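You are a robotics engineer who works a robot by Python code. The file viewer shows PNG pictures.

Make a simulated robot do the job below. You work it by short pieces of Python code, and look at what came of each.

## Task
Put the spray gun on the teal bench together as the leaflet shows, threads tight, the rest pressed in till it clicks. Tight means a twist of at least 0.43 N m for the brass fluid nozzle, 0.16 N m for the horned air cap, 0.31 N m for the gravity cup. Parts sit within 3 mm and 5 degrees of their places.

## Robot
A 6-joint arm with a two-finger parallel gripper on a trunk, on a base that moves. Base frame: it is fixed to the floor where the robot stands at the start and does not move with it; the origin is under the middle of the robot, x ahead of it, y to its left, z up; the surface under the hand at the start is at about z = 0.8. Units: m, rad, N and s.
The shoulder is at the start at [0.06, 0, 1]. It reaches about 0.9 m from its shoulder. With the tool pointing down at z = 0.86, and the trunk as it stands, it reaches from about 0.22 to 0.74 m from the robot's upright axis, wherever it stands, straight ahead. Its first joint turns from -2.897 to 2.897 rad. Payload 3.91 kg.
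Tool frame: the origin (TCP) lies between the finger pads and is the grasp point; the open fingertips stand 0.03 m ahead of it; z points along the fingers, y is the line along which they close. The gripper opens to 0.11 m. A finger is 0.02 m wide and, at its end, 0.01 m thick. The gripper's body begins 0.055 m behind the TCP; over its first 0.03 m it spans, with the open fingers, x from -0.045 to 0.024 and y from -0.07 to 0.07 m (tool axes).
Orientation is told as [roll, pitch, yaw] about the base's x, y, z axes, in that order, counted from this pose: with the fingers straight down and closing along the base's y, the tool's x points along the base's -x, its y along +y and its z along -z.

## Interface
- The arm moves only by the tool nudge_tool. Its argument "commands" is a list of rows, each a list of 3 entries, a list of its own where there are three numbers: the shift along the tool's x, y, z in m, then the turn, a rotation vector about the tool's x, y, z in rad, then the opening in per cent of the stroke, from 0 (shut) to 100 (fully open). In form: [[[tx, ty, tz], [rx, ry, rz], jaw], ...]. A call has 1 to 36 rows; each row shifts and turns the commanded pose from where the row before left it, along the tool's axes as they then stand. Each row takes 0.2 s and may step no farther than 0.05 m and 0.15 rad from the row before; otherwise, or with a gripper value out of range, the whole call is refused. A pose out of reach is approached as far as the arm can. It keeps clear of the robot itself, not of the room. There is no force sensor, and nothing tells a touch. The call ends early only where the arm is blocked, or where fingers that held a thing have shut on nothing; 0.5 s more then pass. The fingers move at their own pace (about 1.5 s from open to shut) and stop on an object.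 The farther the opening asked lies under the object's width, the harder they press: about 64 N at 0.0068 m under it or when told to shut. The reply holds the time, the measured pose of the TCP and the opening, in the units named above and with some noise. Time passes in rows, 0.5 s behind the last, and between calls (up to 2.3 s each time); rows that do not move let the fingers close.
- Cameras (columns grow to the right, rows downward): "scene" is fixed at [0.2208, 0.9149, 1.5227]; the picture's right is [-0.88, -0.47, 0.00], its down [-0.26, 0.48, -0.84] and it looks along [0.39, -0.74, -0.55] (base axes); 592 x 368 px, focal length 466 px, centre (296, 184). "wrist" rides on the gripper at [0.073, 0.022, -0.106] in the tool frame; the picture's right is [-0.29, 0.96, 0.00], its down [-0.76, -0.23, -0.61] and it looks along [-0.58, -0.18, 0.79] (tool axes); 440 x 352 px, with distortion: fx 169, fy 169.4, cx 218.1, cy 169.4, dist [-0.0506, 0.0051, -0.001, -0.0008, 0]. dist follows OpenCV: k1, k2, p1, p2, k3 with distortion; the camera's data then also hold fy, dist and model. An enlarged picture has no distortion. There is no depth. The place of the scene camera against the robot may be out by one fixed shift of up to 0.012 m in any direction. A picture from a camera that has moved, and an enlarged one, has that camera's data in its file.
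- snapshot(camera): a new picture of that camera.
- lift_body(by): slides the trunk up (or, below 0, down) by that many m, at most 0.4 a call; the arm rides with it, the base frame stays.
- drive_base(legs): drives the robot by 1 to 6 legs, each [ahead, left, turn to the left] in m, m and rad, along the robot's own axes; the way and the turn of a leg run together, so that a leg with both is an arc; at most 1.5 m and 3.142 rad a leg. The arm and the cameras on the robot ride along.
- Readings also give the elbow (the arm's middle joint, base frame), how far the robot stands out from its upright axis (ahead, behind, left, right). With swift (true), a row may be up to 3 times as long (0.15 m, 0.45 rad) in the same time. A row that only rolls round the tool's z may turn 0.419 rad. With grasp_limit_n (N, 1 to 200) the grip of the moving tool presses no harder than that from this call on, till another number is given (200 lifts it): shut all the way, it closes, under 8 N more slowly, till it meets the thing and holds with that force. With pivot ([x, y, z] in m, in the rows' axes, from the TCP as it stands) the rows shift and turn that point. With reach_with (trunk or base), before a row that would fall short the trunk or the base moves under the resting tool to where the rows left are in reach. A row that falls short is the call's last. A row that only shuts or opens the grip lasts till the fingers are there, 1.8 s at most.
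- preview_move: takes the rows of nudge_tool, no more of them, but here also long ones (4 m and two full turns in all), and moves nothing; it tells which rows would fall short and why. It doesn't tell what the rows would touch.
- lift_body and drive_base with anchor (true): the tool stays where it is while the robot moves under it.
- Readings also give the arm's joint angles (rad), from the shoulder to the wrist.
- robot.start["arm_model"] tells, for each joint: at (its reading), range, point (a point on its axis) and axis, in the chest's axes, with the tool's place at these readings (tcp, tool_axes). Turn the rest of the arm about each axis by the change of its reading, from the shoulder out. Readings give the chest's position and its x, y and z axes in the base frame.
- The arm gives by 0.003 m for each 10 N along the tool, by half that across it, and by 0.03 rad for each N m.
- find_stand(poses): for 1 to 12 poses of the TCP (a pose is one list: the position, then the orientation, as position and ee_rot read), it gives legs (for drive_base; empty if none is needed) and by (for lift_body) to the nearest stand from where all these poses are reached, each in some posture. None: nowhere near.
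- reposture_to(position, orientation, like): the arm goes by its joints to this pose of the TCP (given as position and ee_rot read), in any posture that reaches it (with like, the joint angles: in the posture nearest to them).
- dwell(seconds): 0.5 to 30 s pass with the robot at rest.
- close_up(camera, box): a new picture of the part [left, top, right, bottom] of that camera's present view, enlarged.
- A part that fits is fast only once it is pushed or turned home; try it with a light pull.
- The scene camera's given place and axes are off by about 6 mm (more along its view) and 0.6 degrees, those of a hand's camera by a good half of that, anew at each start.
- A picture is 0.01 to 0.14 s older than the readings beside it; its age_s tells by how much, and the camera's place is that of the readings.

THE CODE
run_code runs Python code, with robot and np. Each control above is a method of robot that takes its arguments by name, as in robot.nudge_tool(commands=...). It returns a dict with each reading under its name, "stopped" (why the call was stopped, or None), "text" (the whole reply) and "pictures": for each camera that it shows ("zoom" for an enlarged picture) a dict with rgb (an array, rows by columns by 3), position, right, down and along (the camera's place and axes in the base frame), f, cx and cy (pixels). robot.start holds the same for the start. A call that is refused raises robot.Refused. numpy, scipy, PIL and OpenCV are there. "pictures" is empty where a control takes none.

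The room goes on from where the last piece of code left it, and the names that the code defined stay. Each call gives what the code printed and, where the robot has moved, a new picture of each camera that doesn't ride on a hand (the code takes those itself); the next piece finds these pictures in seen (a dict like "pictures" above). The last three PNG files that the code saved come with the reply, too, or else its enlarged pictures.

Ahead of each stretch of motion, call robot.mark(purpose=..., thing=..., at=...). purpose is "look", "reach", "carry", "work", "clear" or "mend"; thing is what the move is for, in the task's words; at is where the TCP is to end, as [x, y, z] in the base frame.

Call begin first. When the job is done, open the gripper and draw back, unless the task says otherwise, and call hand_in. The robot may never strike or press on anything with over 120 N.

Request:
begin()

```text
The code runs in /workdir/runs/start0.
t: 0.0
position: [0.3976, -0.0199, 1.2756]
ee_rot: [0.0, -0.005, 0.0]
finger_gap: 0.1101
joint angles: [0.061, 0.138, 0.0, 0.99, 0.0, 2.011, -0.061]
elbow: [0.0807, 0.0026, 1.3642]
trunk travel left (down, up): [-0.44, 0.15]
robot x, y, heading: [-0.0002, -0.0028, -0.005]
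stands out: [0.442, 0.296, 0.296, 0.296]
chest position: [0.0001, 0.0008, 0.9998]
chest axes: [[1.0, 0.0, -0.0003], [0.0, 1.0, -0.0004], [0.0003, 0.0004, 1.0]]
at 0 s; pictures: scene
```

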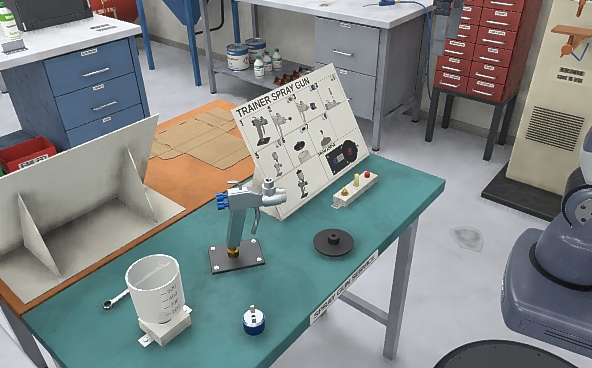

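```python
from PIL import Image
import cv2
print(robot.start.keys())
print(robot.start['arm_model'])
def save(p,name):
    Image.fromarray(np.asarray(p['rgb']).astype(np.uint8)).save(name)
r=robot.close_up(camera='scene',box=[225,55,385,225])
z=r['pictures']['zoom']; print(z['rgb'].shape,{k:v for k,v in z.items() if k!='rgb'})
save(z,'leaf.png')
r=robot.snapshot(camera='wrist')
w=r['pictures']['wrist']; print({k:v for k,v in w.items() if k!='rgb'})
save(w,'wrist.png')
print({k:v for k,v in robot.start['pictures']['scene'].items() if k!='rgb'})
```

```text
dict_keys(['stopped', 'text', 't', 'position', 'ee_rot', 'finger_gap', 'joint angles', 'elbow', 'trunk travel left (down, up)', 'robot x, y, heading', 'stands out', 'chest position', 'chest axes', 'pictures', 'arm_model'])
{'at': [0.06109, 0.13771, 0.0, 0.99013, 0.0, 2.00992, -0.06109], 'range': [[-2.86234, 2.86234], [-1.46608, 2.05949], [0.0, 0.0], [0.03491, 2.6529], [-2.86234, 2.86234], [-2.00713, 2.00713], [-3.00197, 3.00197]], 'point': [[0.0598, -0.0003, -0.1655], [0.0597, -0.0004, 0.0002], [0.0746, -0.0014, 0.1083], [0.0798, -0.0018, 0.3649], [0.1896, -0.0085, 0.3839], [0.3956, -0.0212, 0.4819], [0.3959, -0.0211, 0.4119]], 'axis': [[0.0003, 0.0004, -1.0], [0.061, 0.9981, 0.0004], [0.0, 0.0, 0.0], [0.061, 0.9981, 0.0004], [0.9017, -0.0553, 0.4289], [0.061, 0.9981, 0.0004], [0.0041, 0.0001, -1.0]], 'slides': [False, False, False, False, False, False, False], 'tcp': [0.3964, -0.0211, 0.2769], 'tool_axes': [[-1.0, 0.0001, -0.0041], [0.0001, 1.0, 0.0001], [0.0041, 0.0001, -1.0]]}
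(368, 592, 3) {'position': array([0.2208, 0.9149, 1.5227]), 'right': array([-0.8838, -0.4679,  0.    ]), 'down': array([-0.255 ,  0.4817, -0.8384]), 'along': array([ 0.3923, -0.741 , -0.545 ]), 'f': 1009.8, 'cx': 276.5, 'cy': 279.2, 'age_s': 0.075}
{'position': array([0.3232, 0.0023, 1.3807]), 'right': array([ 2.897e-01,  9.571e-01, -5.000e-04]), 'down': array([ 0.7565, -0.2286,  0.6127]), 'along': array([ 0.5863, -0.1778, -0.7904]), 'f': 169.0, 'cx': 218.1, 'cy': 169.4, 'fy': 169.4, 'dist': array([-0.0506,  0.0051, -0.001 , -0.0008,  0.    ]), 'model': 'radial', 'age_s': 0.033}
{'position': array([0.2208, 0.9149, 1.5227]), 'right': array([-0.8838, -0.4679,  0.    ]), 'down': array([-0.255 ,  0.4817, -0.8384]), 'along': array([ 0.3923, -0.741 , -0.545 ]), 'f': 466.5, 'cx': 296.0, 'cy': 184.0, 'age_s': 0.075}
at 0 s; pictures: leaf.png, wrist.png
```

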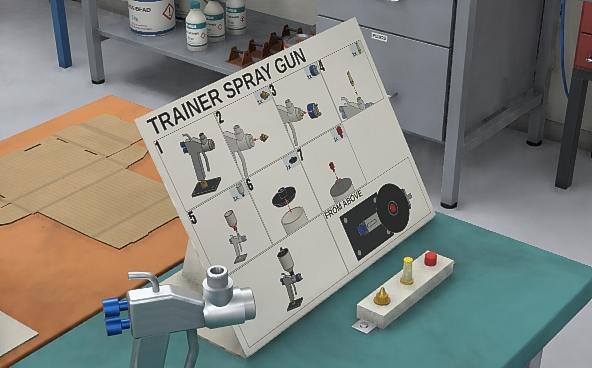

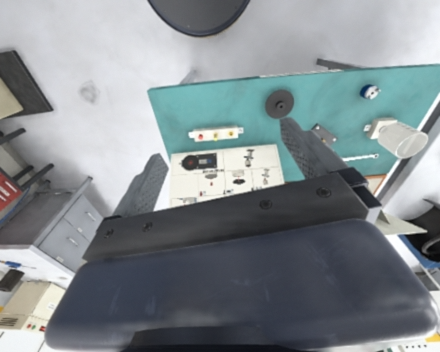

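```python
def zoom(cam,box,name=None,up=2):
    r=robot.close_up(camera=cam,box=list(box))
    z=r['pictures']['zoom']
    if name:
        im=Image.fromarray(np.asarray(z['rgb']).astype(np.uint8))
        if up!=1: im=im.resize((im.width*up,im.height*up),Image.LANCZOS)
        im.save(name)
    return z
a=zoom('scene',[232,90,312,150],'a.png')
b=zoom('scene',[282,68,362,128],'b.png')
c=zoom('scene',[255,122,345,182],'c.png')
print(a['f'],b['f'],c['f'])
```

```text
2861.2 2861.2 2861.2
at 0 s; pictures: a.png, b.png, c.png
```

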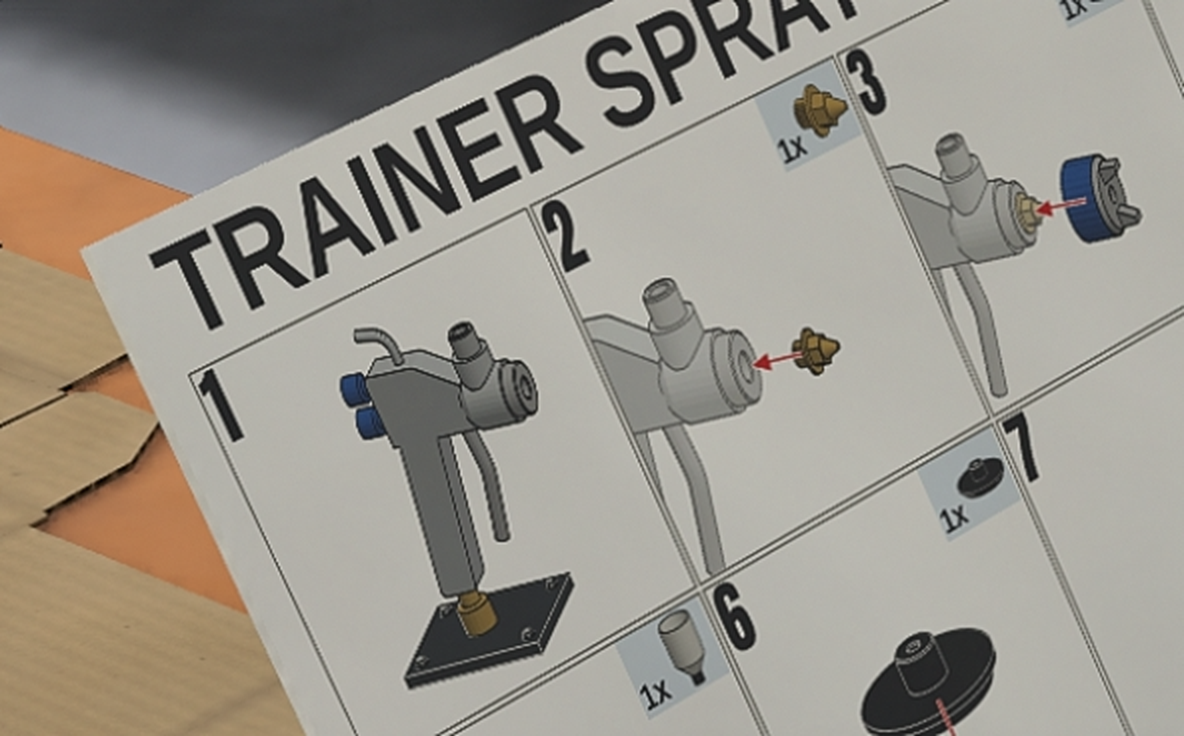

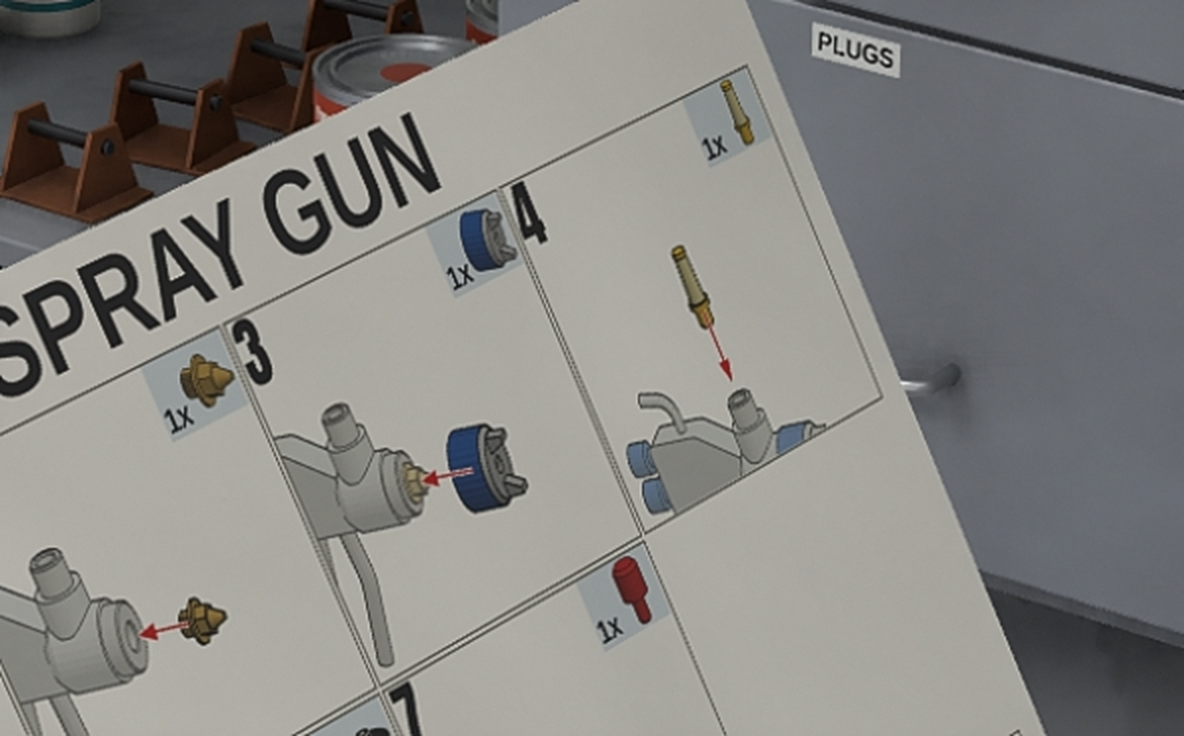

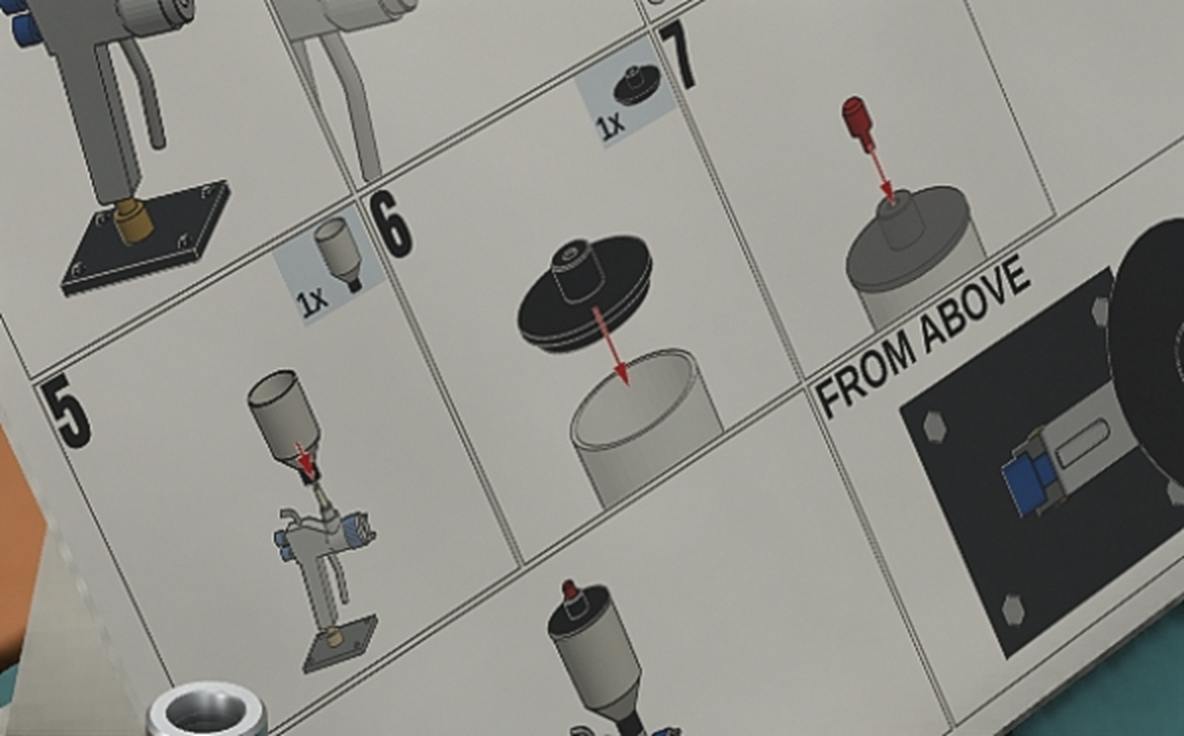

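```python
a=zoom('scene',[280,135,376,205],'a.png')
gunz=zoom('scene',[205,165,301,225],'b.png')
trayz=zoom('scene',[310,160,406,220],'c.png')
```

```text
at 0 s; pictures: a.png, b.png, c.png
```

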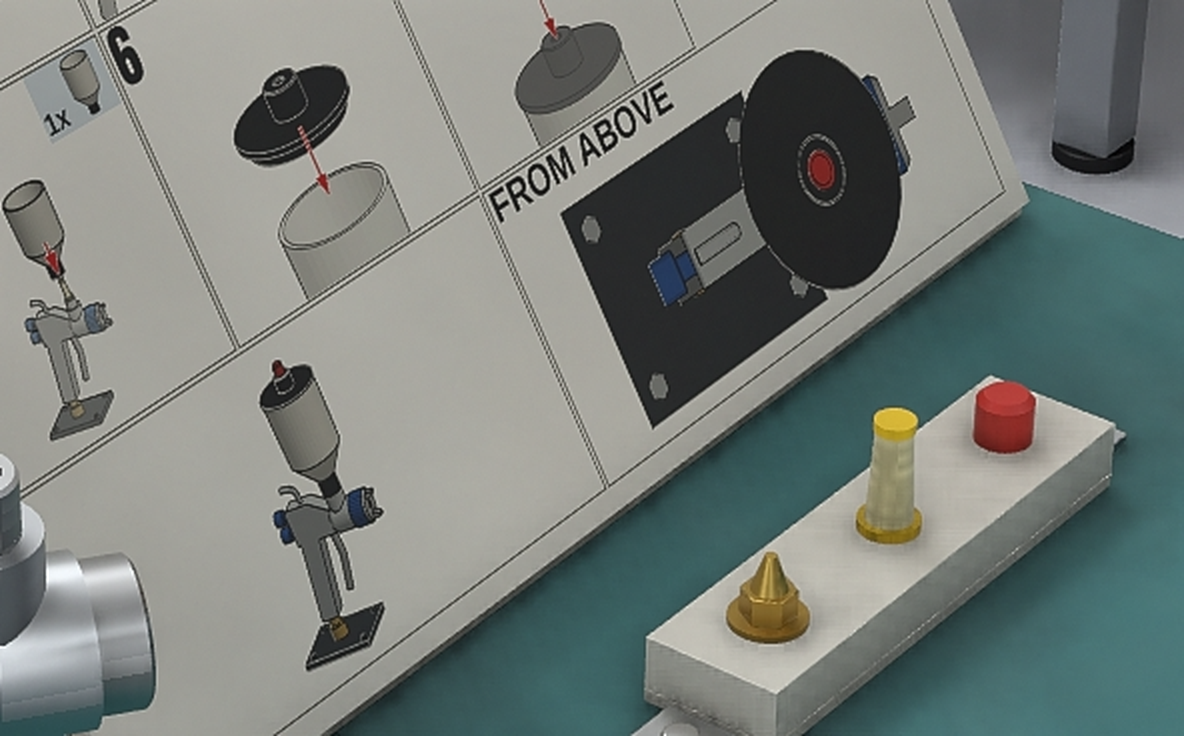

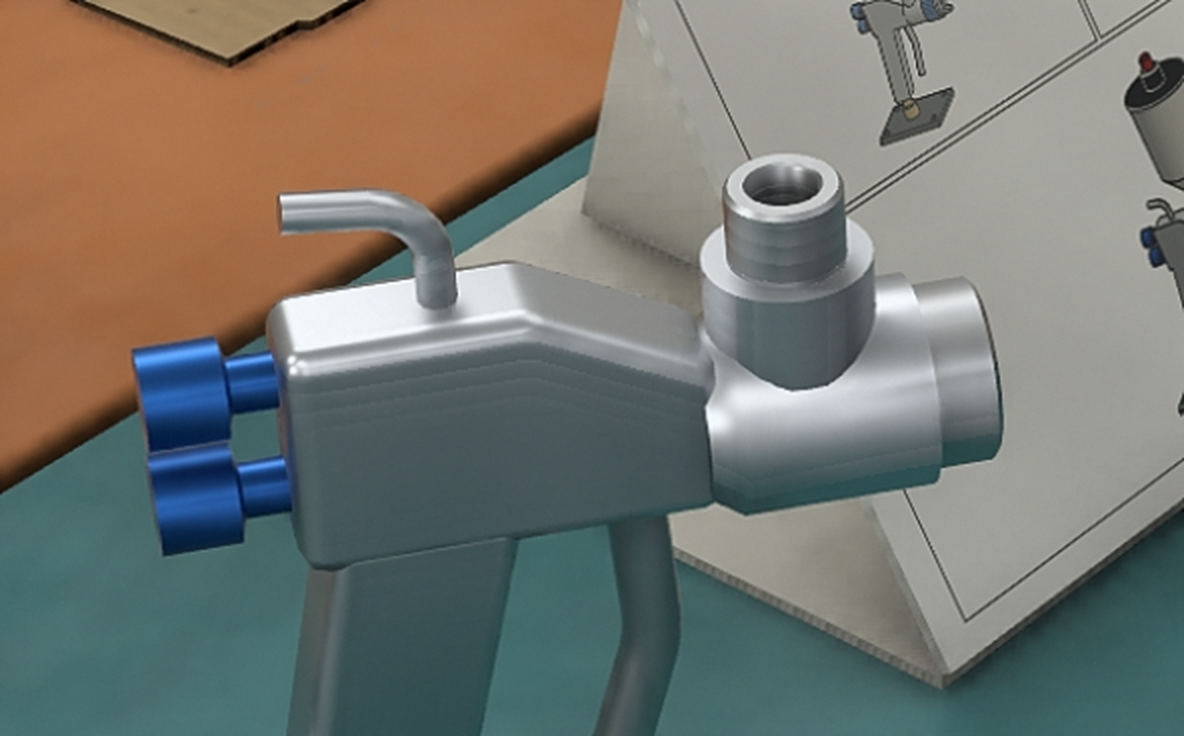

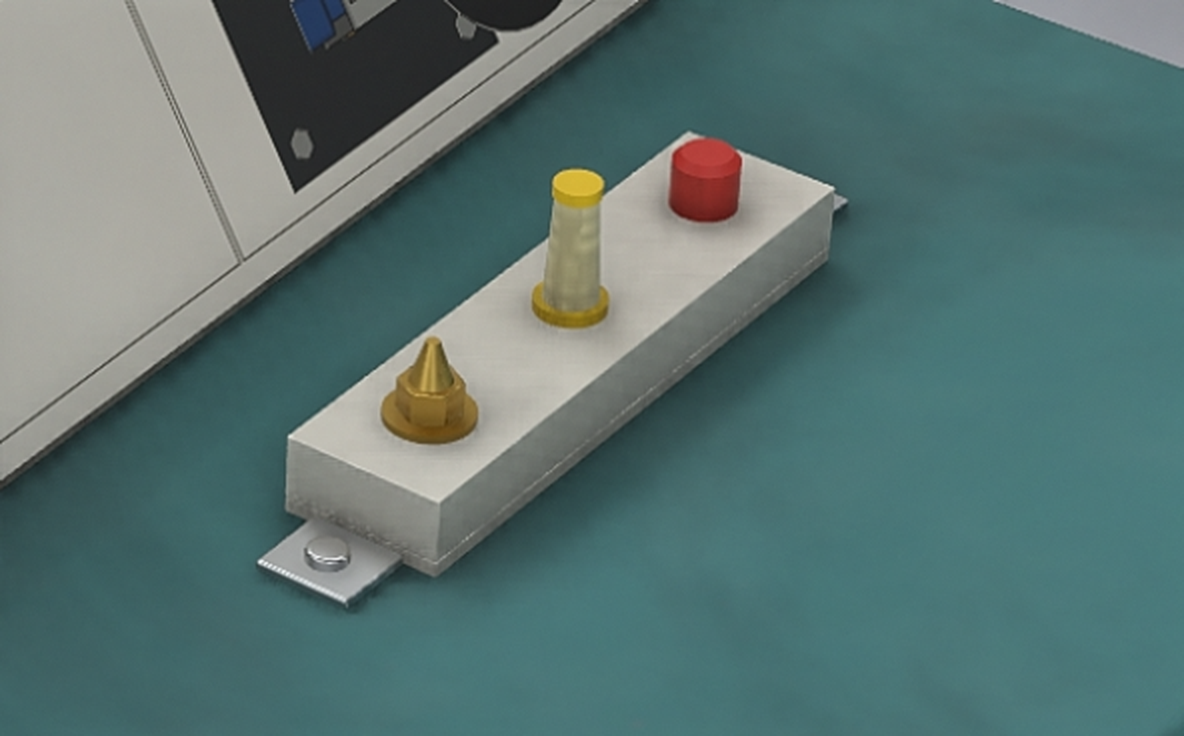

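```python
cupz=zoom('scene',[90,245,210,355],'a.png')
capz=zoom('scene',[205,290,301,350],'b.png')
lidz=zoom('scene',[286,212,382,272],'c.png')
```

```text
at 0 s; pictures: a.png, b.png, c.png
```

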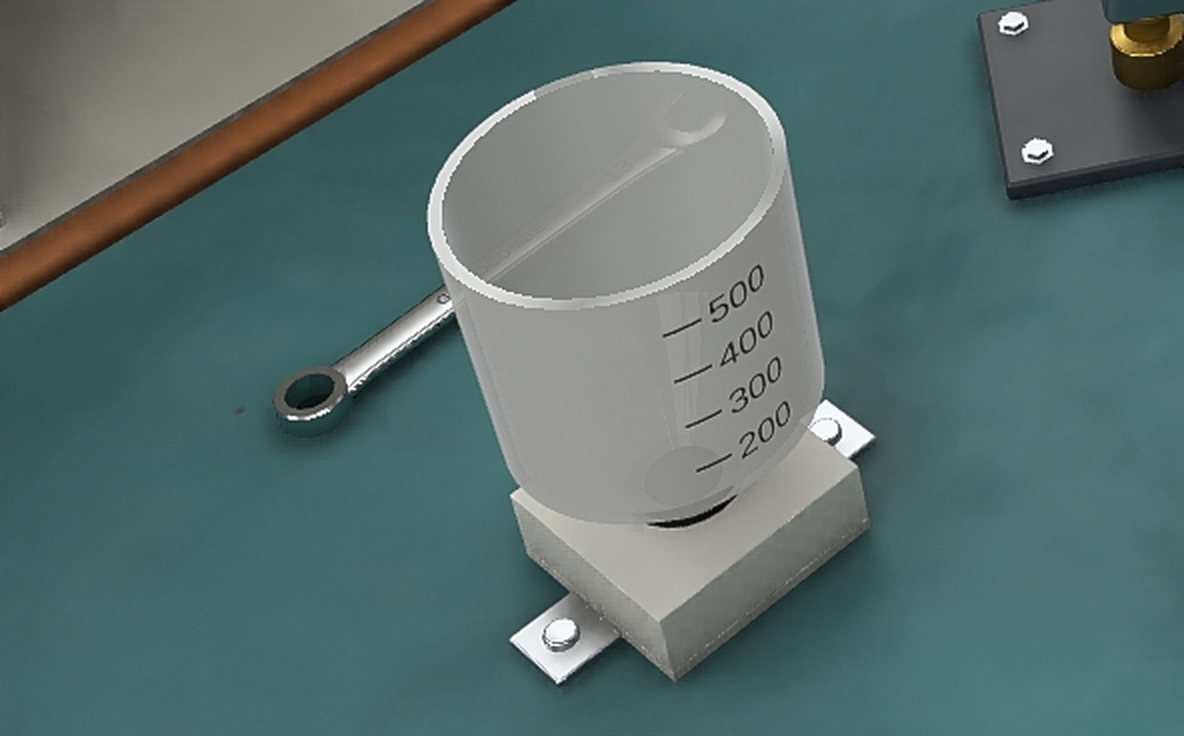

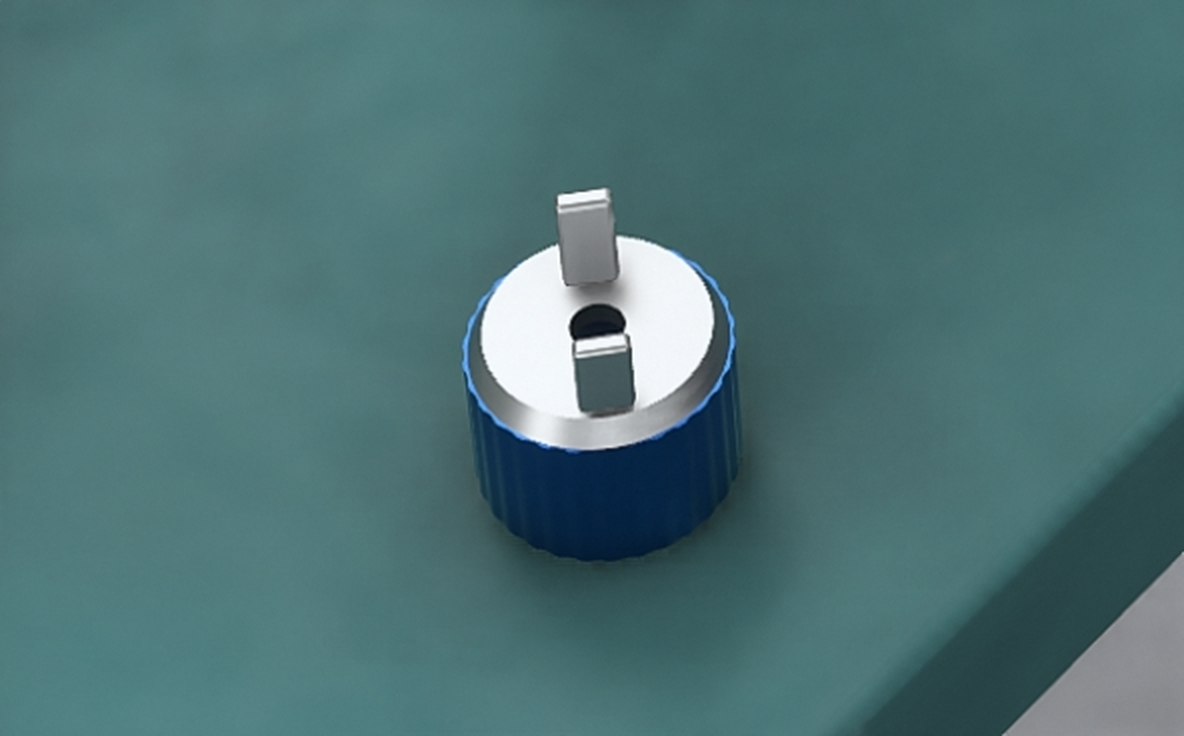

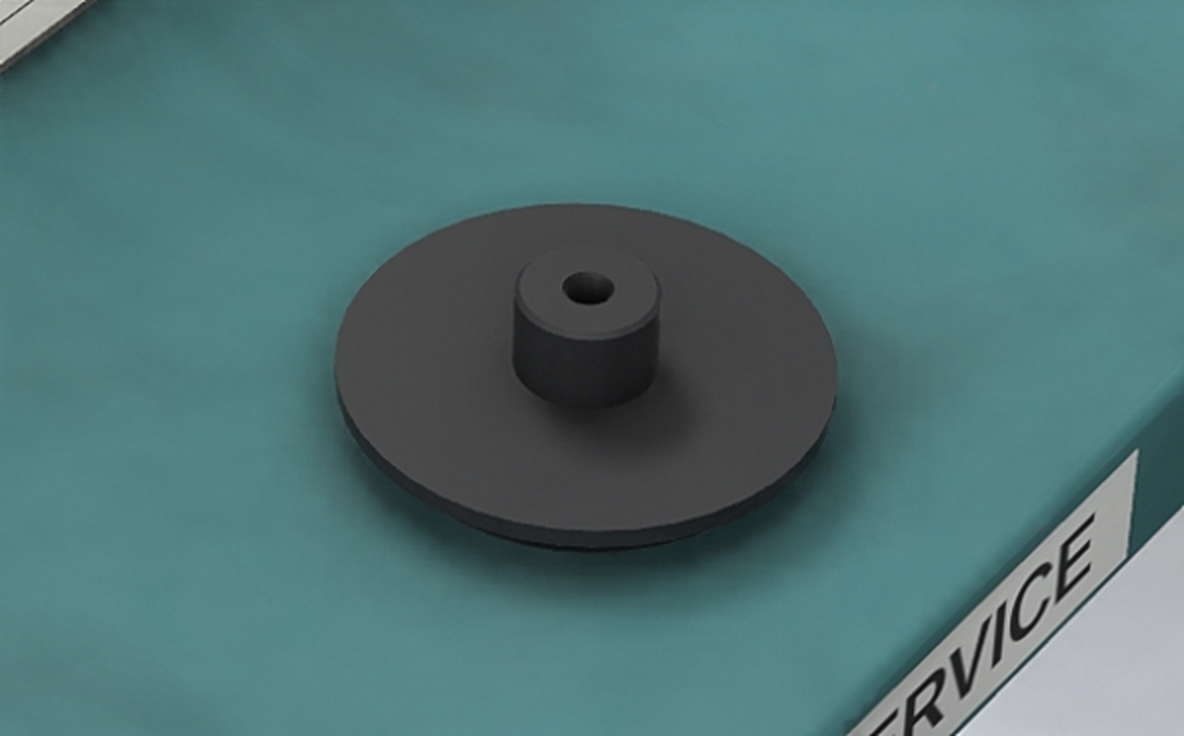

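```python
wtray=zoom('wrist',[180,105,254,164],'a.png')
wlid=zoom('wrist',[255,75,345,147],'b.png')
wcap=zoom('wrist',[345,75,440,165],'c.png')
for z in (wtray,wlid,wcap): print(z['rgb'].shape,{k:v for k,v in z.items() if k!='rgb'})
```

```text
(351, 440, 3) {'position': array([0.3232, 0.0023, 1.3807]), 'right': array([ 2.897e-01,  9.571e-01, -5.000e-04]), 'down': array([ 0.7565, -0.2286,  0.6127]), 'along': array([ 0.5863, -0.1778, -0.7904]), 'f': 995.7, 'cx': 226.1, 'cy': 382.0, 'age_s': 0.033}
(351, 440, 3) {'position': array([0.3232, 0.0023, 1.3807]), 'right': array([ 2.897e-01,  9.571e-01, -5.000e-04]), 'down': array([ 0.7565, -0.2286,  0.6127]), 'along': array([ 0.5863, -0.1778, -0.7904]), 'f': 776.4, 'cx': -170.3, 'cy': 452.7, 'age_s': 0.033}
(351, 440, 3) {'position': array([0.3232, 0.0023, 1.3807]), 'right': array([ 2.897e-01,  9.571e-01, -5.000e-04]), 'down': array([ 0.7565, -0.2286,  0.6127]), 'along': array([ 0.5863, -0.1778, -0.7904]), 'f': 596.8, 'cx': -445.1, 'cy': 366.2, 'age_s': 0.033}
at 0 s; pictures: a.png, b.png, c.png
```

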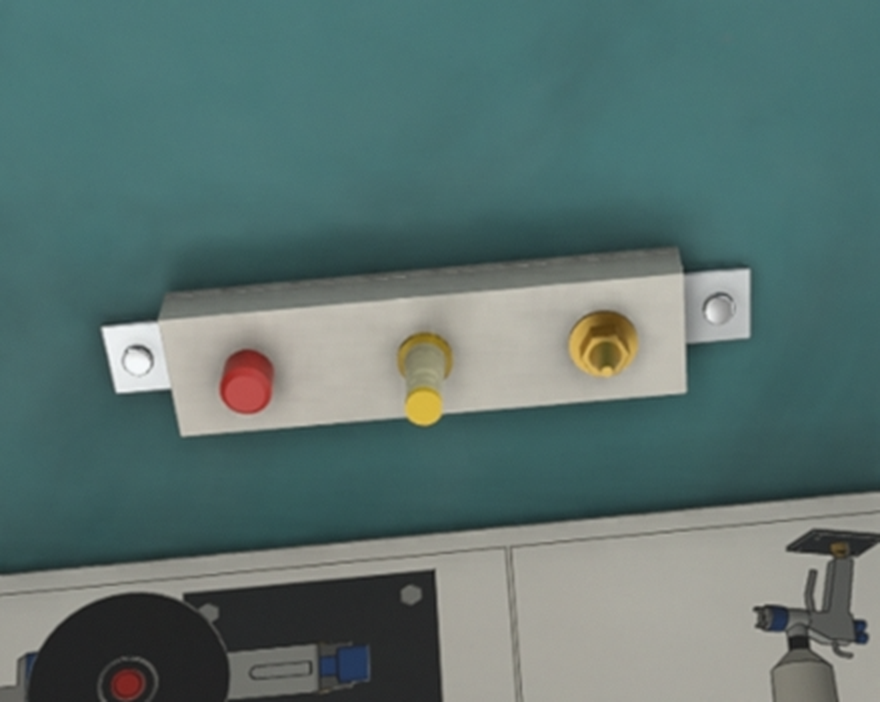

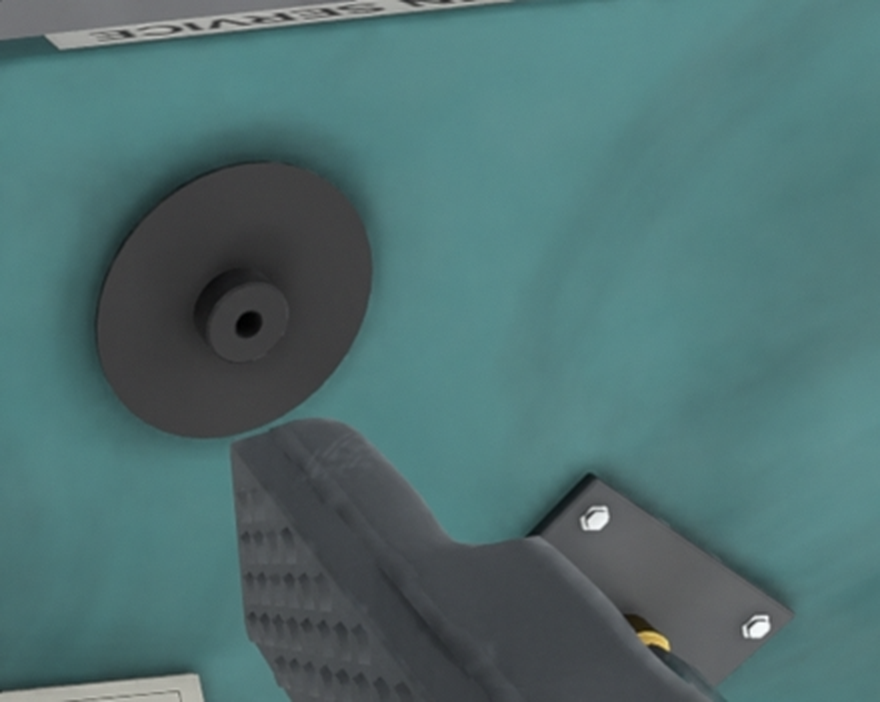

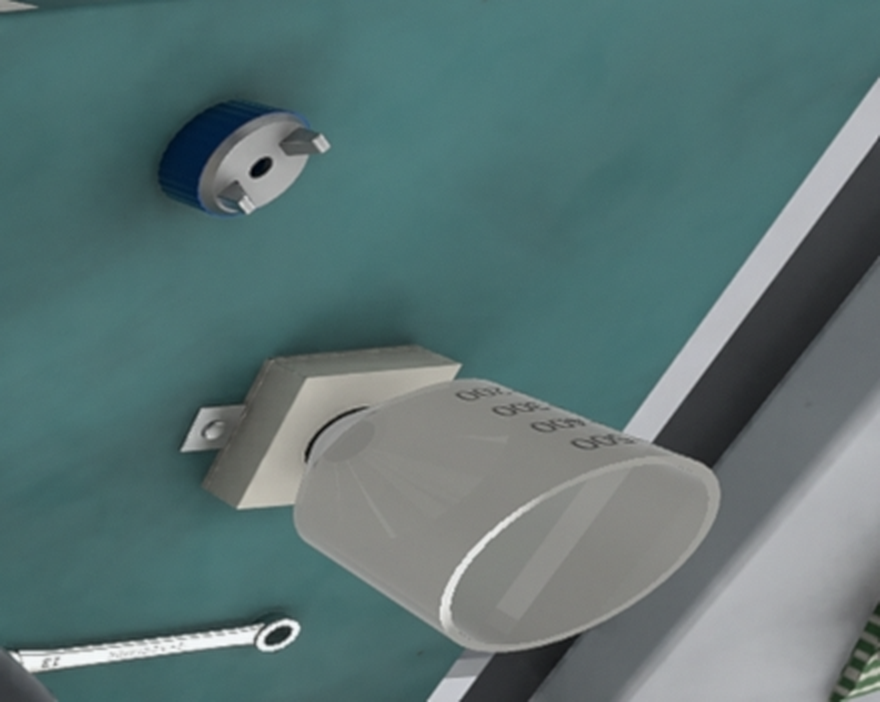

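```python
from scipy.spatial.transform import Rotation as Rot
from scipy.optimize import least_squares
np.set_printoptions(precision=4,suppress=True,linewidth=160)
def camR(p):
    R=np.stack([p['right'],p['down'],p['along']],1).astype(float)
    u,s,vt=np.linalg.svd(R); return u@vt
def ray(p,uv,up=2):
    d=camR(p)@np.array([(uv[0]/up-p['cx'])/p['f'],(uv[1]/up-p['cy'])/p['f'],1.0])
    return np.array(p['position'],float),d/np.linalg.norm(d)
def tri(rays):
    A=np.zeros((3,3));b=np.zeros(3)
    for o,d in rays:
        M=np.eye(3)-np.outer(d,d);A+=M;b+=M@o
    X=np.linalg.solve(A,b)
    return X,[round(float(np.linalg.norm(np.cross(X-o,d))),4) for o,d in rays]
def onz(r,z):
    o,d=r;return o+d*(z-o[2])/d[2]
pairs={
'noz_tip':[(trayz,(433,340)),(wtray,(607,372))],
'fil_top':[(trayz,(578,183)),(wtray,(424,408))],
'plug_top':[(trayz,(707,154)),(wtray,(246,390))],
'tray_bolt1':[(trayz,(327,550)),(wtray,(720,310))],
'trayA':[(trayz,(288,436)),(wtray,(687,393))],
'trayB':[(trayz,(441,502)),(wtray,(684,272))],
'trayC':[(trayz,(834,188)),(wtray,(159,319))],
'trayD':[(trayz,(690,131)),(wtray,(181,437))],
'lid_hole':[(lidz,(588,288)),(wlid,(249,323))],
'cap_hole':[(capz,(597,325)),(wcap,(261,167))],
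'cupb1':[(cupz,(826,429)),(wcap,(215,431))],
'cupblkA':[(cupz,(857,467)),(wcap,(306,378))],
'cupblkB':[(cupz,(661,620)),(wcap,(462,364))],
'gunbolt1':[(cupz,(1037,149)),(wlid,(758,627))],
}
for k,v in pairs.items(): print(k,*tri([ray(p,uv) for p,uv in v]))
basez=zoom('scene',[190,222,286,282],'a.png')
gun_all=zoom('scene',[160,165,340,280],'b.png')
```

```text
noz_tip [ 0.5817 -0.031   0.8606] [0.0036, 0.0036]
fil_top [ 0.5705 -0.0822  0.8746] [0.0036, 0.0036]
plug_top [ 0.5586 -0.1326  0.8577] [0.0035, 0.0035]
tray_bolt1 [0.589  0.004  0.8261] [0.0037, 0.0037]
trayA [ 0.6052 -0.0111  0.8408] [0.0037, 0.0037]
trayB [ 0.5673 -0.0035  0.8408] [0.0038, 0.0038]
trayC [ 0.5352 -0.1521  0.8451] [0.0041, 0.0041]
trayD [ 0.5724 -0.1599  0.8455] [0.0042, 0.0042]
lid_hole [0.5353 0.1439 0.8465] [0.0036, 0.0036]
cap_hole [0.5723 0.4262 0.8424] [0.0032, 0.0032]
cupb1 [0.7134 0.4561 0.8188] [0.0034, 0.0034]
cupblkA [0.6836 0.4752 0.8373] [0.0032, 0.0032]
cupblkB [0.6964 0.5417 0.8378] [0.0033, 0.0033]
gunbolt1 [0.7245 0.3351 0.8243] [0.003, 0.003]
at 0 s; pictures: a.png, b.png
```

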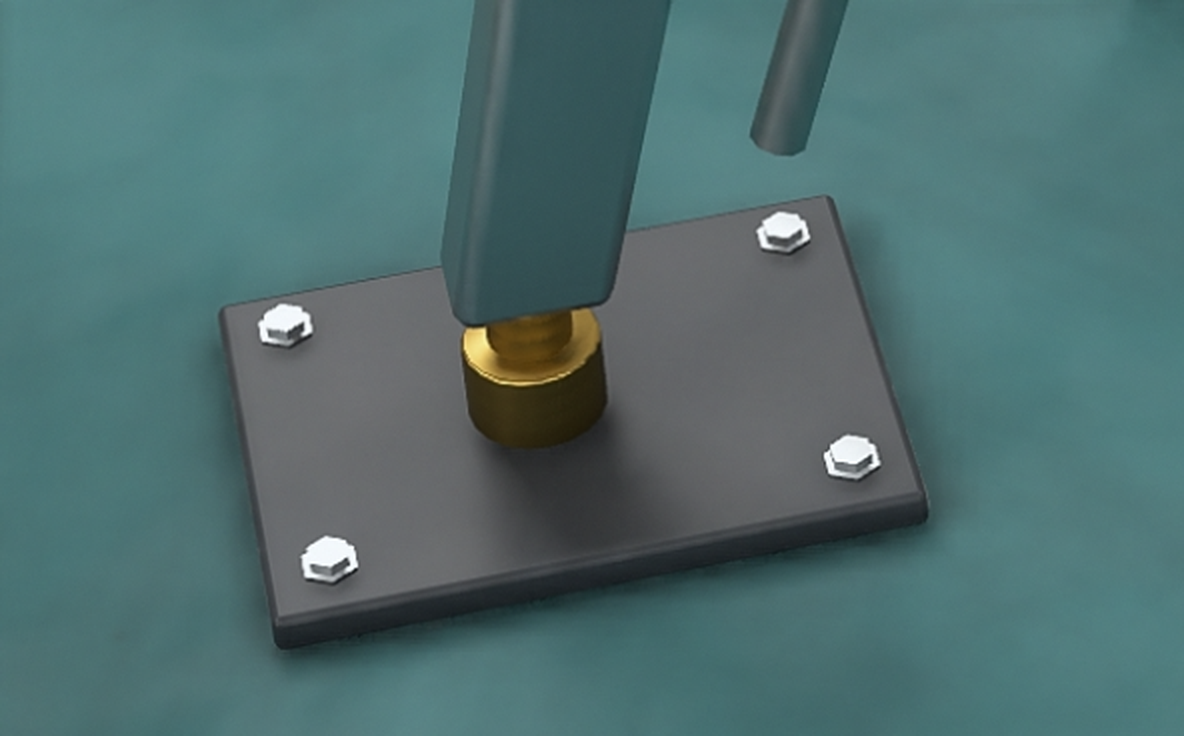

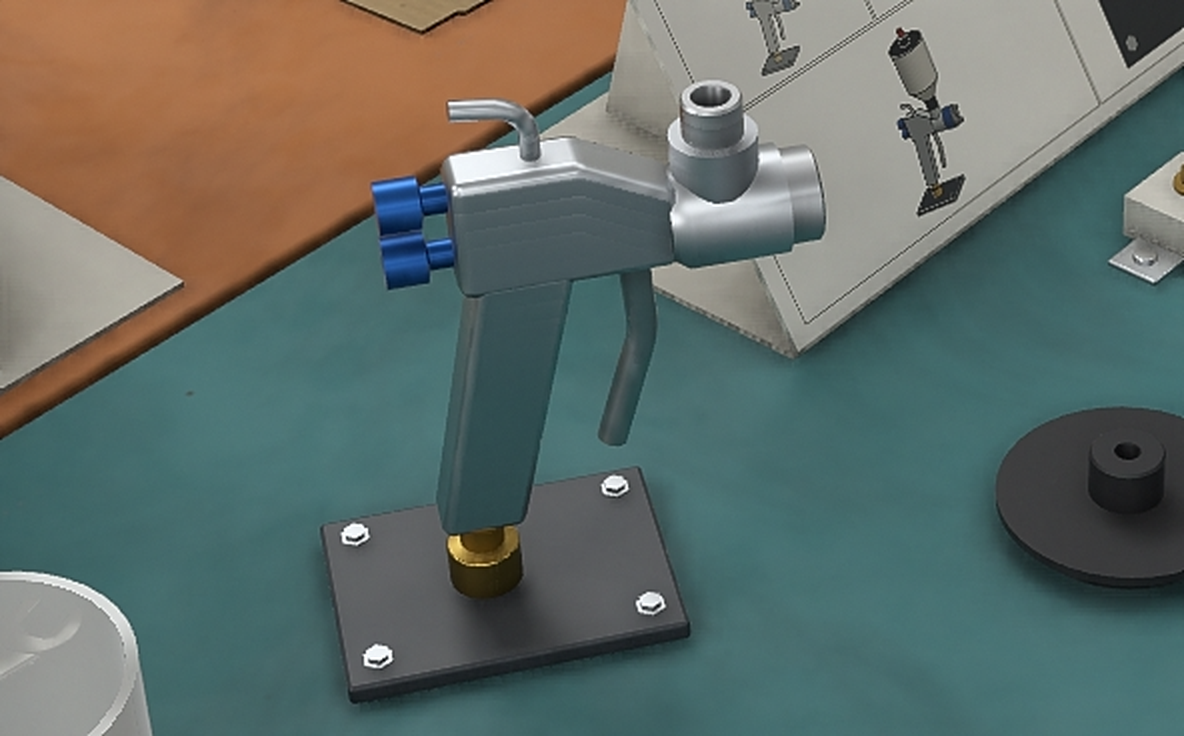

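```python
bolts={'RL':(330,553),'RR':(285,319),'FR':(784,226),'FL':(852,450)}
P={k:onz(ray(basez,v),0.824) for k,v in bolts.items()}
print(P)
for a,b in (('RL','FL'),('RR','FR'),('RL','RR'),('FL','FR')):
    d=P[b]-P[a];print(a,b,np.linalg.norm(d),np.degrees(np.arctan2(d[1],d[0])))
C=sum(P.values())/4
ax=(P['FL']+P['FR']-P['RL']-P['RR']);ax/=np.linalg.norm(ax)
n=np.cross([0,0,1],ax)
def onplane(r,p0,n):
    o,d=r;return o+d*((p0-o)@n)/(d@n)
for k,uv in {'inlet':(783,184),'hook':(282,213),'front':(978,368)}.items():
    X=onplane(ray(gunz,uv),C,n);print(k,X,(X-C)@ax)
sc=robot.start['pictures']['scene']
for uv in ((445,181),(262,362),(370,153),(282,219)):
    print(uv,onz(ray(sc,uv,1),0.815))
print(tri([ray(basez,bolts['FL']),ray(wlid,(597,519))]))
```

```text
{'RL': array([0.7211, 0.3357, 0.824 ]), 'RR': array([0.7655, 0.2886, 0.824 ]), 'FR': array([0.6982, 0.2229, 0.824 ]), 'FL': array([0.654, 0.27 , 0.824])}
RL FL 0.09389452342646488 -135.60486997898144
RR FR 0.0941209725097994 -135.67901623599977
RL RR 0.06467339534146543 -46.66536004480861
FL FR 0.06455620899171285 -46.868237957361536
inlet [0.6516 0.2225 1.0037] 0.08130879548097297
hook [0.7118 0.2814 1.0133] -0.002931892191284252
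front [0.6277 0.1991 0.9596] 0.11477175725572752
(445, 181) [ 0.3672 -0.2569  0.815 ]
(262, 362) [0.5149 0.4869 0.815 ]
(370, 153) [ 0.6099 -0.3105  0.815 ]
(282, 219) [0.6861 0.1107 0.815 ]
(array([0.6565, 0.2703, 0.8259]), [0.0032, 0.0032])
at 0 s; pictures: none, as the robot has not moved
```

```python
fL=zoom('wrist',[100,145,190,217],'a.png')
fR=zoom('wrist',[265,110,355,182],'b.png')
wall=zoom('wrist',[90,50,400,298],'c.png')
```

```text
at 0 s; pictures: a.png, b.png, c.png
```

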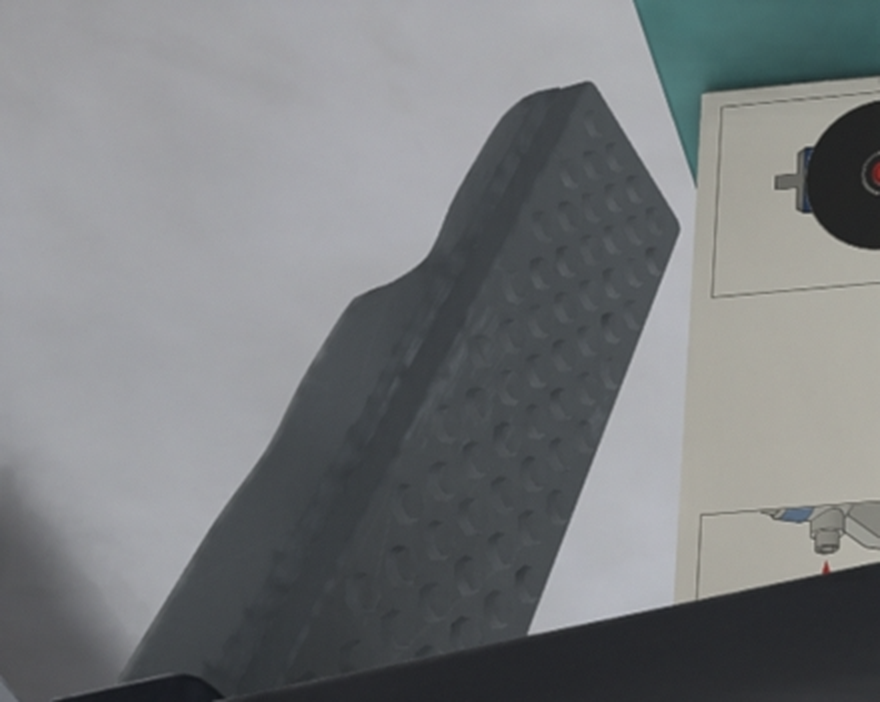

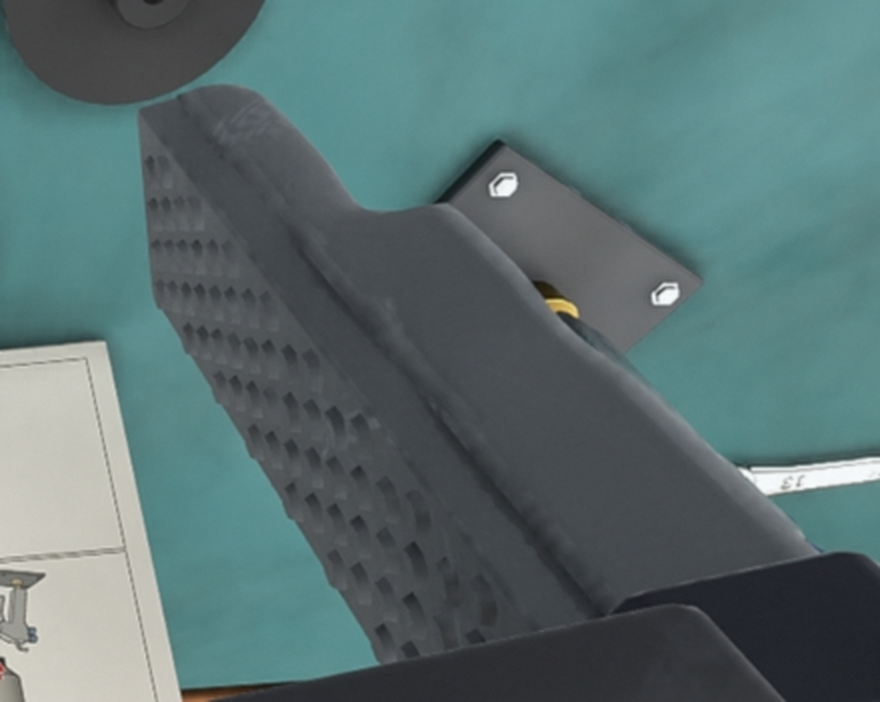

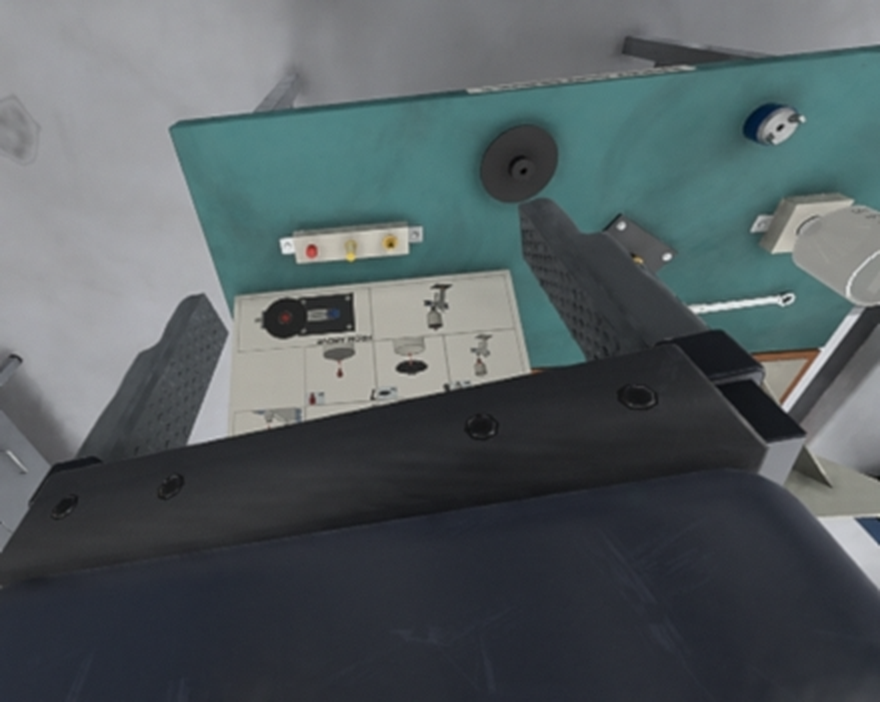

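```python
R0=np.diag([-1.,1,-1])
def eul2R(e): return Rot.from_euler('xyz',e).as_matrix()@R0
def R2eul(R): return Rot.from_matrix(R@R0.T).as_euler('xyz')
def rv(v): return Rot.from_rotvec(v).as_matrix()
def lg(R): return Rot.from_matrix(R).as_rotvec()
AM=robot.start['arm_model']
def fk(q,chest=np.array([0,0,1.0]),all=False):
    R=np.eye(3);t=np.zeros(3);pts=[]
    for i in range(7):
        a=np.array(AM['axis'][i]);p=np.array(AM['point'][i])
        pts.append(R@p+t+chest)
        if np.linalg.norm(a)<.5: continue
        Ri=rv(a/np.linalg.norm(a)*(q[i]-AM['at'][i]));ti=p-Ri@p
        t=R@ti+t;R=R@Ri
    Tt=np.array(AM['tool_axes']).T
    u,s,vt=np.linalg.svd(Tt);Tt=u@vt
    out=(R@np.array(AM['tcp'])+t+chest,R@Tt)
    return out+(np.array(pts),) if all else out
def ik(p,R,q0,chest=np.array([0,0,1.0])):
    idx=[0,1,3,4,5,6]
    def f(x):
        q=np.zeros(7);q[idx]=x
        pp,RR=fk(q,chest);return np.r_[(pp-p)*5,lg(RR@R.T)]
    s=least_squares(f,np.array(q0,float)[idx]);q=np.zeros(7);q[idx]=s.x
    return q,np.linalg.norm(s.fun)
S0=robot.start
p0=np.array(S0['position']);Rs=eul2R(S0['ee_rot'])
Rc_t=Rs.T@camR(w);pc_t=Rs.T@(w['position']-p0);print(Rc_t.T,pc_t)
for z,uv,y in ((fL,(592,81),-.055),(fL,(682,230),-.055),(fR,(138,108),.055),(fR,(153,305),.055)):
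    o,d=ray(z,uv);o=Rs.T@(o-p0);d=Rs.T@d
    print(o+d*(y-o[1])/d[1],o+d*(0.03-o[2])/d[2])
def Rdown(yaw): return eul2R([0,0,yaw])
def Rhor(head,roll):
    z=np.array([np.cos(head),np.sin(head),0]);x=np.array([0,0,-1.]);y=np.cross(z,x)
    return np.stack([x,y,z],1)@rv([0,0,roll])
q=S0['joint angles']
for yaw in (17.8,-42.2,77.8,137.8): print(yaw,ik(np.array([0.582,-0.031,0.875]),Rdown(np.radians(yaw)),q))
qn=ik(np.array([0.582,-0.031,0.875]),Rdown(np.radians(17.8)),q)[0]
hd=np.radians(44.4);gz=np.array([np.cos(hd),np.sin(hd),0]);F=np.array([0.628,0.199,0.96])
for back in (0.03,0.06,0.1):
    qq,e=ik(F-gz*back,Rhor(hd,0),[0,0.7,0,1.9,0.5,-1,-0.3]);print(back,qq,e);print(fk(qq,all=True)[2][[3,5]])
for z in (1.05,1.15,1.2,1.25,1.28):
    print(z,ik(np.array([0.652,0.222,z]),Rdown(0.3),qn),ik(np.array([0.652,0.222,z]),Rdown(0.3),qn,np.array([0,0,1.15])))
print(ik(np.array([0.572,0.426,0.85]),Rdown(0.6),qn),ik(np.array([0.725,0.50,0.95]),Rdown(0.6),qn))
def crop(p,box,name,k=8,up=2):
    # box in 'up' coordinates
    b=[int(round(v/up)) for v in box]
    im=Image.fromarray(np.asarray(p['rgb']).astype(np.uint8)).crop(b)
    im=im.resize((im.width*k,im.height*k),Image.BICUBIC);im.save(name);return b
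print(crop(trayz,[360,320,500,460],'a.png',12));print(crop(wtray,[550,290,660,400],'b.png',14))
```

```text
[[-0.2897  0.9571  0.0019]
 [-0.7596 -0.2286 -0.6089]
 [-0.5823 -0.1778  0.7933]] [ 0.0739  0.0222 -0.1055]
[ 0.0094 -0.055   0.0293] [ 0.0091 -0.0554  0.03  ]
[-0.0101 -0.055   0.0294] [-0.0104 -0.0554  0.03  ]
[0.0115 0.055  0.0265] [0.0098 0.0559 0.03  ]
[-0.0086  0.055   0.0268] [-0.0106  0.0558  0.03  ]
17.8 (array([ 0.0585,  0.8183,  0.    ,  1.2655, -0.0004,  1.0581, -0.369 ]), np.float64(1.1603054924937255e-15))
-42.2 (array([ 0.0586,  0.8183,  0.    ,  1.2654, -0.0004,  1.0581,  0.678 ]), np.float64(1.57688149198053e-15))
77.8 (array([ 0.0584,  0.8182,  0.    ,  1.2657, -0.0004,  1.058 , -1.4162]), np.float64(1.191985348025996e-15))
137.8 (array([ 0.0585,  0.8181,  0.    ,  1.2659, -0.0004,  1.0579, -2.4635]), np.float64(1.7045467972431428e-10))
0.03 [-0.0871  0.8501  0.      1.7476 -0.7654 -1.1591  0.3665] 1.0680204889671103e-11
[[0.3124 0.0215 1.263 ]
 [0.4602 0.0345 0.9601]]
0.06 [-0.0368  0.8221  0.      1.8253 -0.802  -1.2119  0.3477] 3.731877595205674e-11
[[0.3057 0.0085 1.27  ]
 [0.4387 0.0135 0.9601]]
0.1 [ 0.04    0.79    0.      1.9203 -0.8629 -1.2796  0.323 ] 3.929147886095932e-10
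[[ 0.2969 -0.01    1.2778]
 [ 0.4101 -0.0145  0.9601]]
1.05 (array([-0.3593,  1.0381,  0.    ,  0.3134, -0.0002,  1.7905,  0.0591]), np.float64(3.694255847691847e-14)) (array([-0.3592,  1.0861,  0.    ,  0.6708, -0.0002,  1.3851,  0.0592]), np.float64(8.738790341396637e-13))
1.15 (array([-0.3593,  1.1348,  0.    , -0.1713, -0.0003,  2.1213,  0.0591]), np.float64(0.08453356418074712)) (array([-0.3593,  1.0253,  0.    ,  0.4861, -0.0002,  1.6306,  0.0591]), np.float64(5.202599856524634e-10))
1.2 (array([-0.3593,  1.0676,  0.    , -0.1713, -0.0003,  2.1232,  0.0591]), np.float64(0.18122852039577264)) (array([-0.3593,  1.0381,  0.    ,  0.3134, -0.0002,  1.7905,  0.0591]), np.float64(4.247153544302368e-14))
1.25 (array([-0.3594,  1.0033,  0.    , -0.1713, -0.0003,  2.1149,  0.0591]), np.float64(0.28794302787248627)) (array([-0.3593,  1.177 ,  0.    , -0.114 , -0.0002,  2.079 ,  0.0591]), np.float64(8.107053054414146e-09))
1.28 (array([-0.3594,  0.9663,  0.    , -0.1713, -0.0003,  2.105 ,  0.0591]), np.float64(0.35628878740924463)) (array([-0.3593,  1.1624,  0.    , -0.1713, -0.0002,  2.1177,  0.0591]), np.float64(0.04890911258638264))
(array([-0.6942,  1.2727,  0.    ,  0.4519, -0.    ,  1.4175,  0.0941]), np.float64(1.867243491217575e-12)) (array([-0.6449,  1.4692,  0.    , -0.1713, -0.0001,  1.4854,  0.0447]), np.float64(0.5048598065766021))
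[180, 160, 250, 230]
[275, 145, 330, 200]
at 0 s; pictures: a.png, b.png
```

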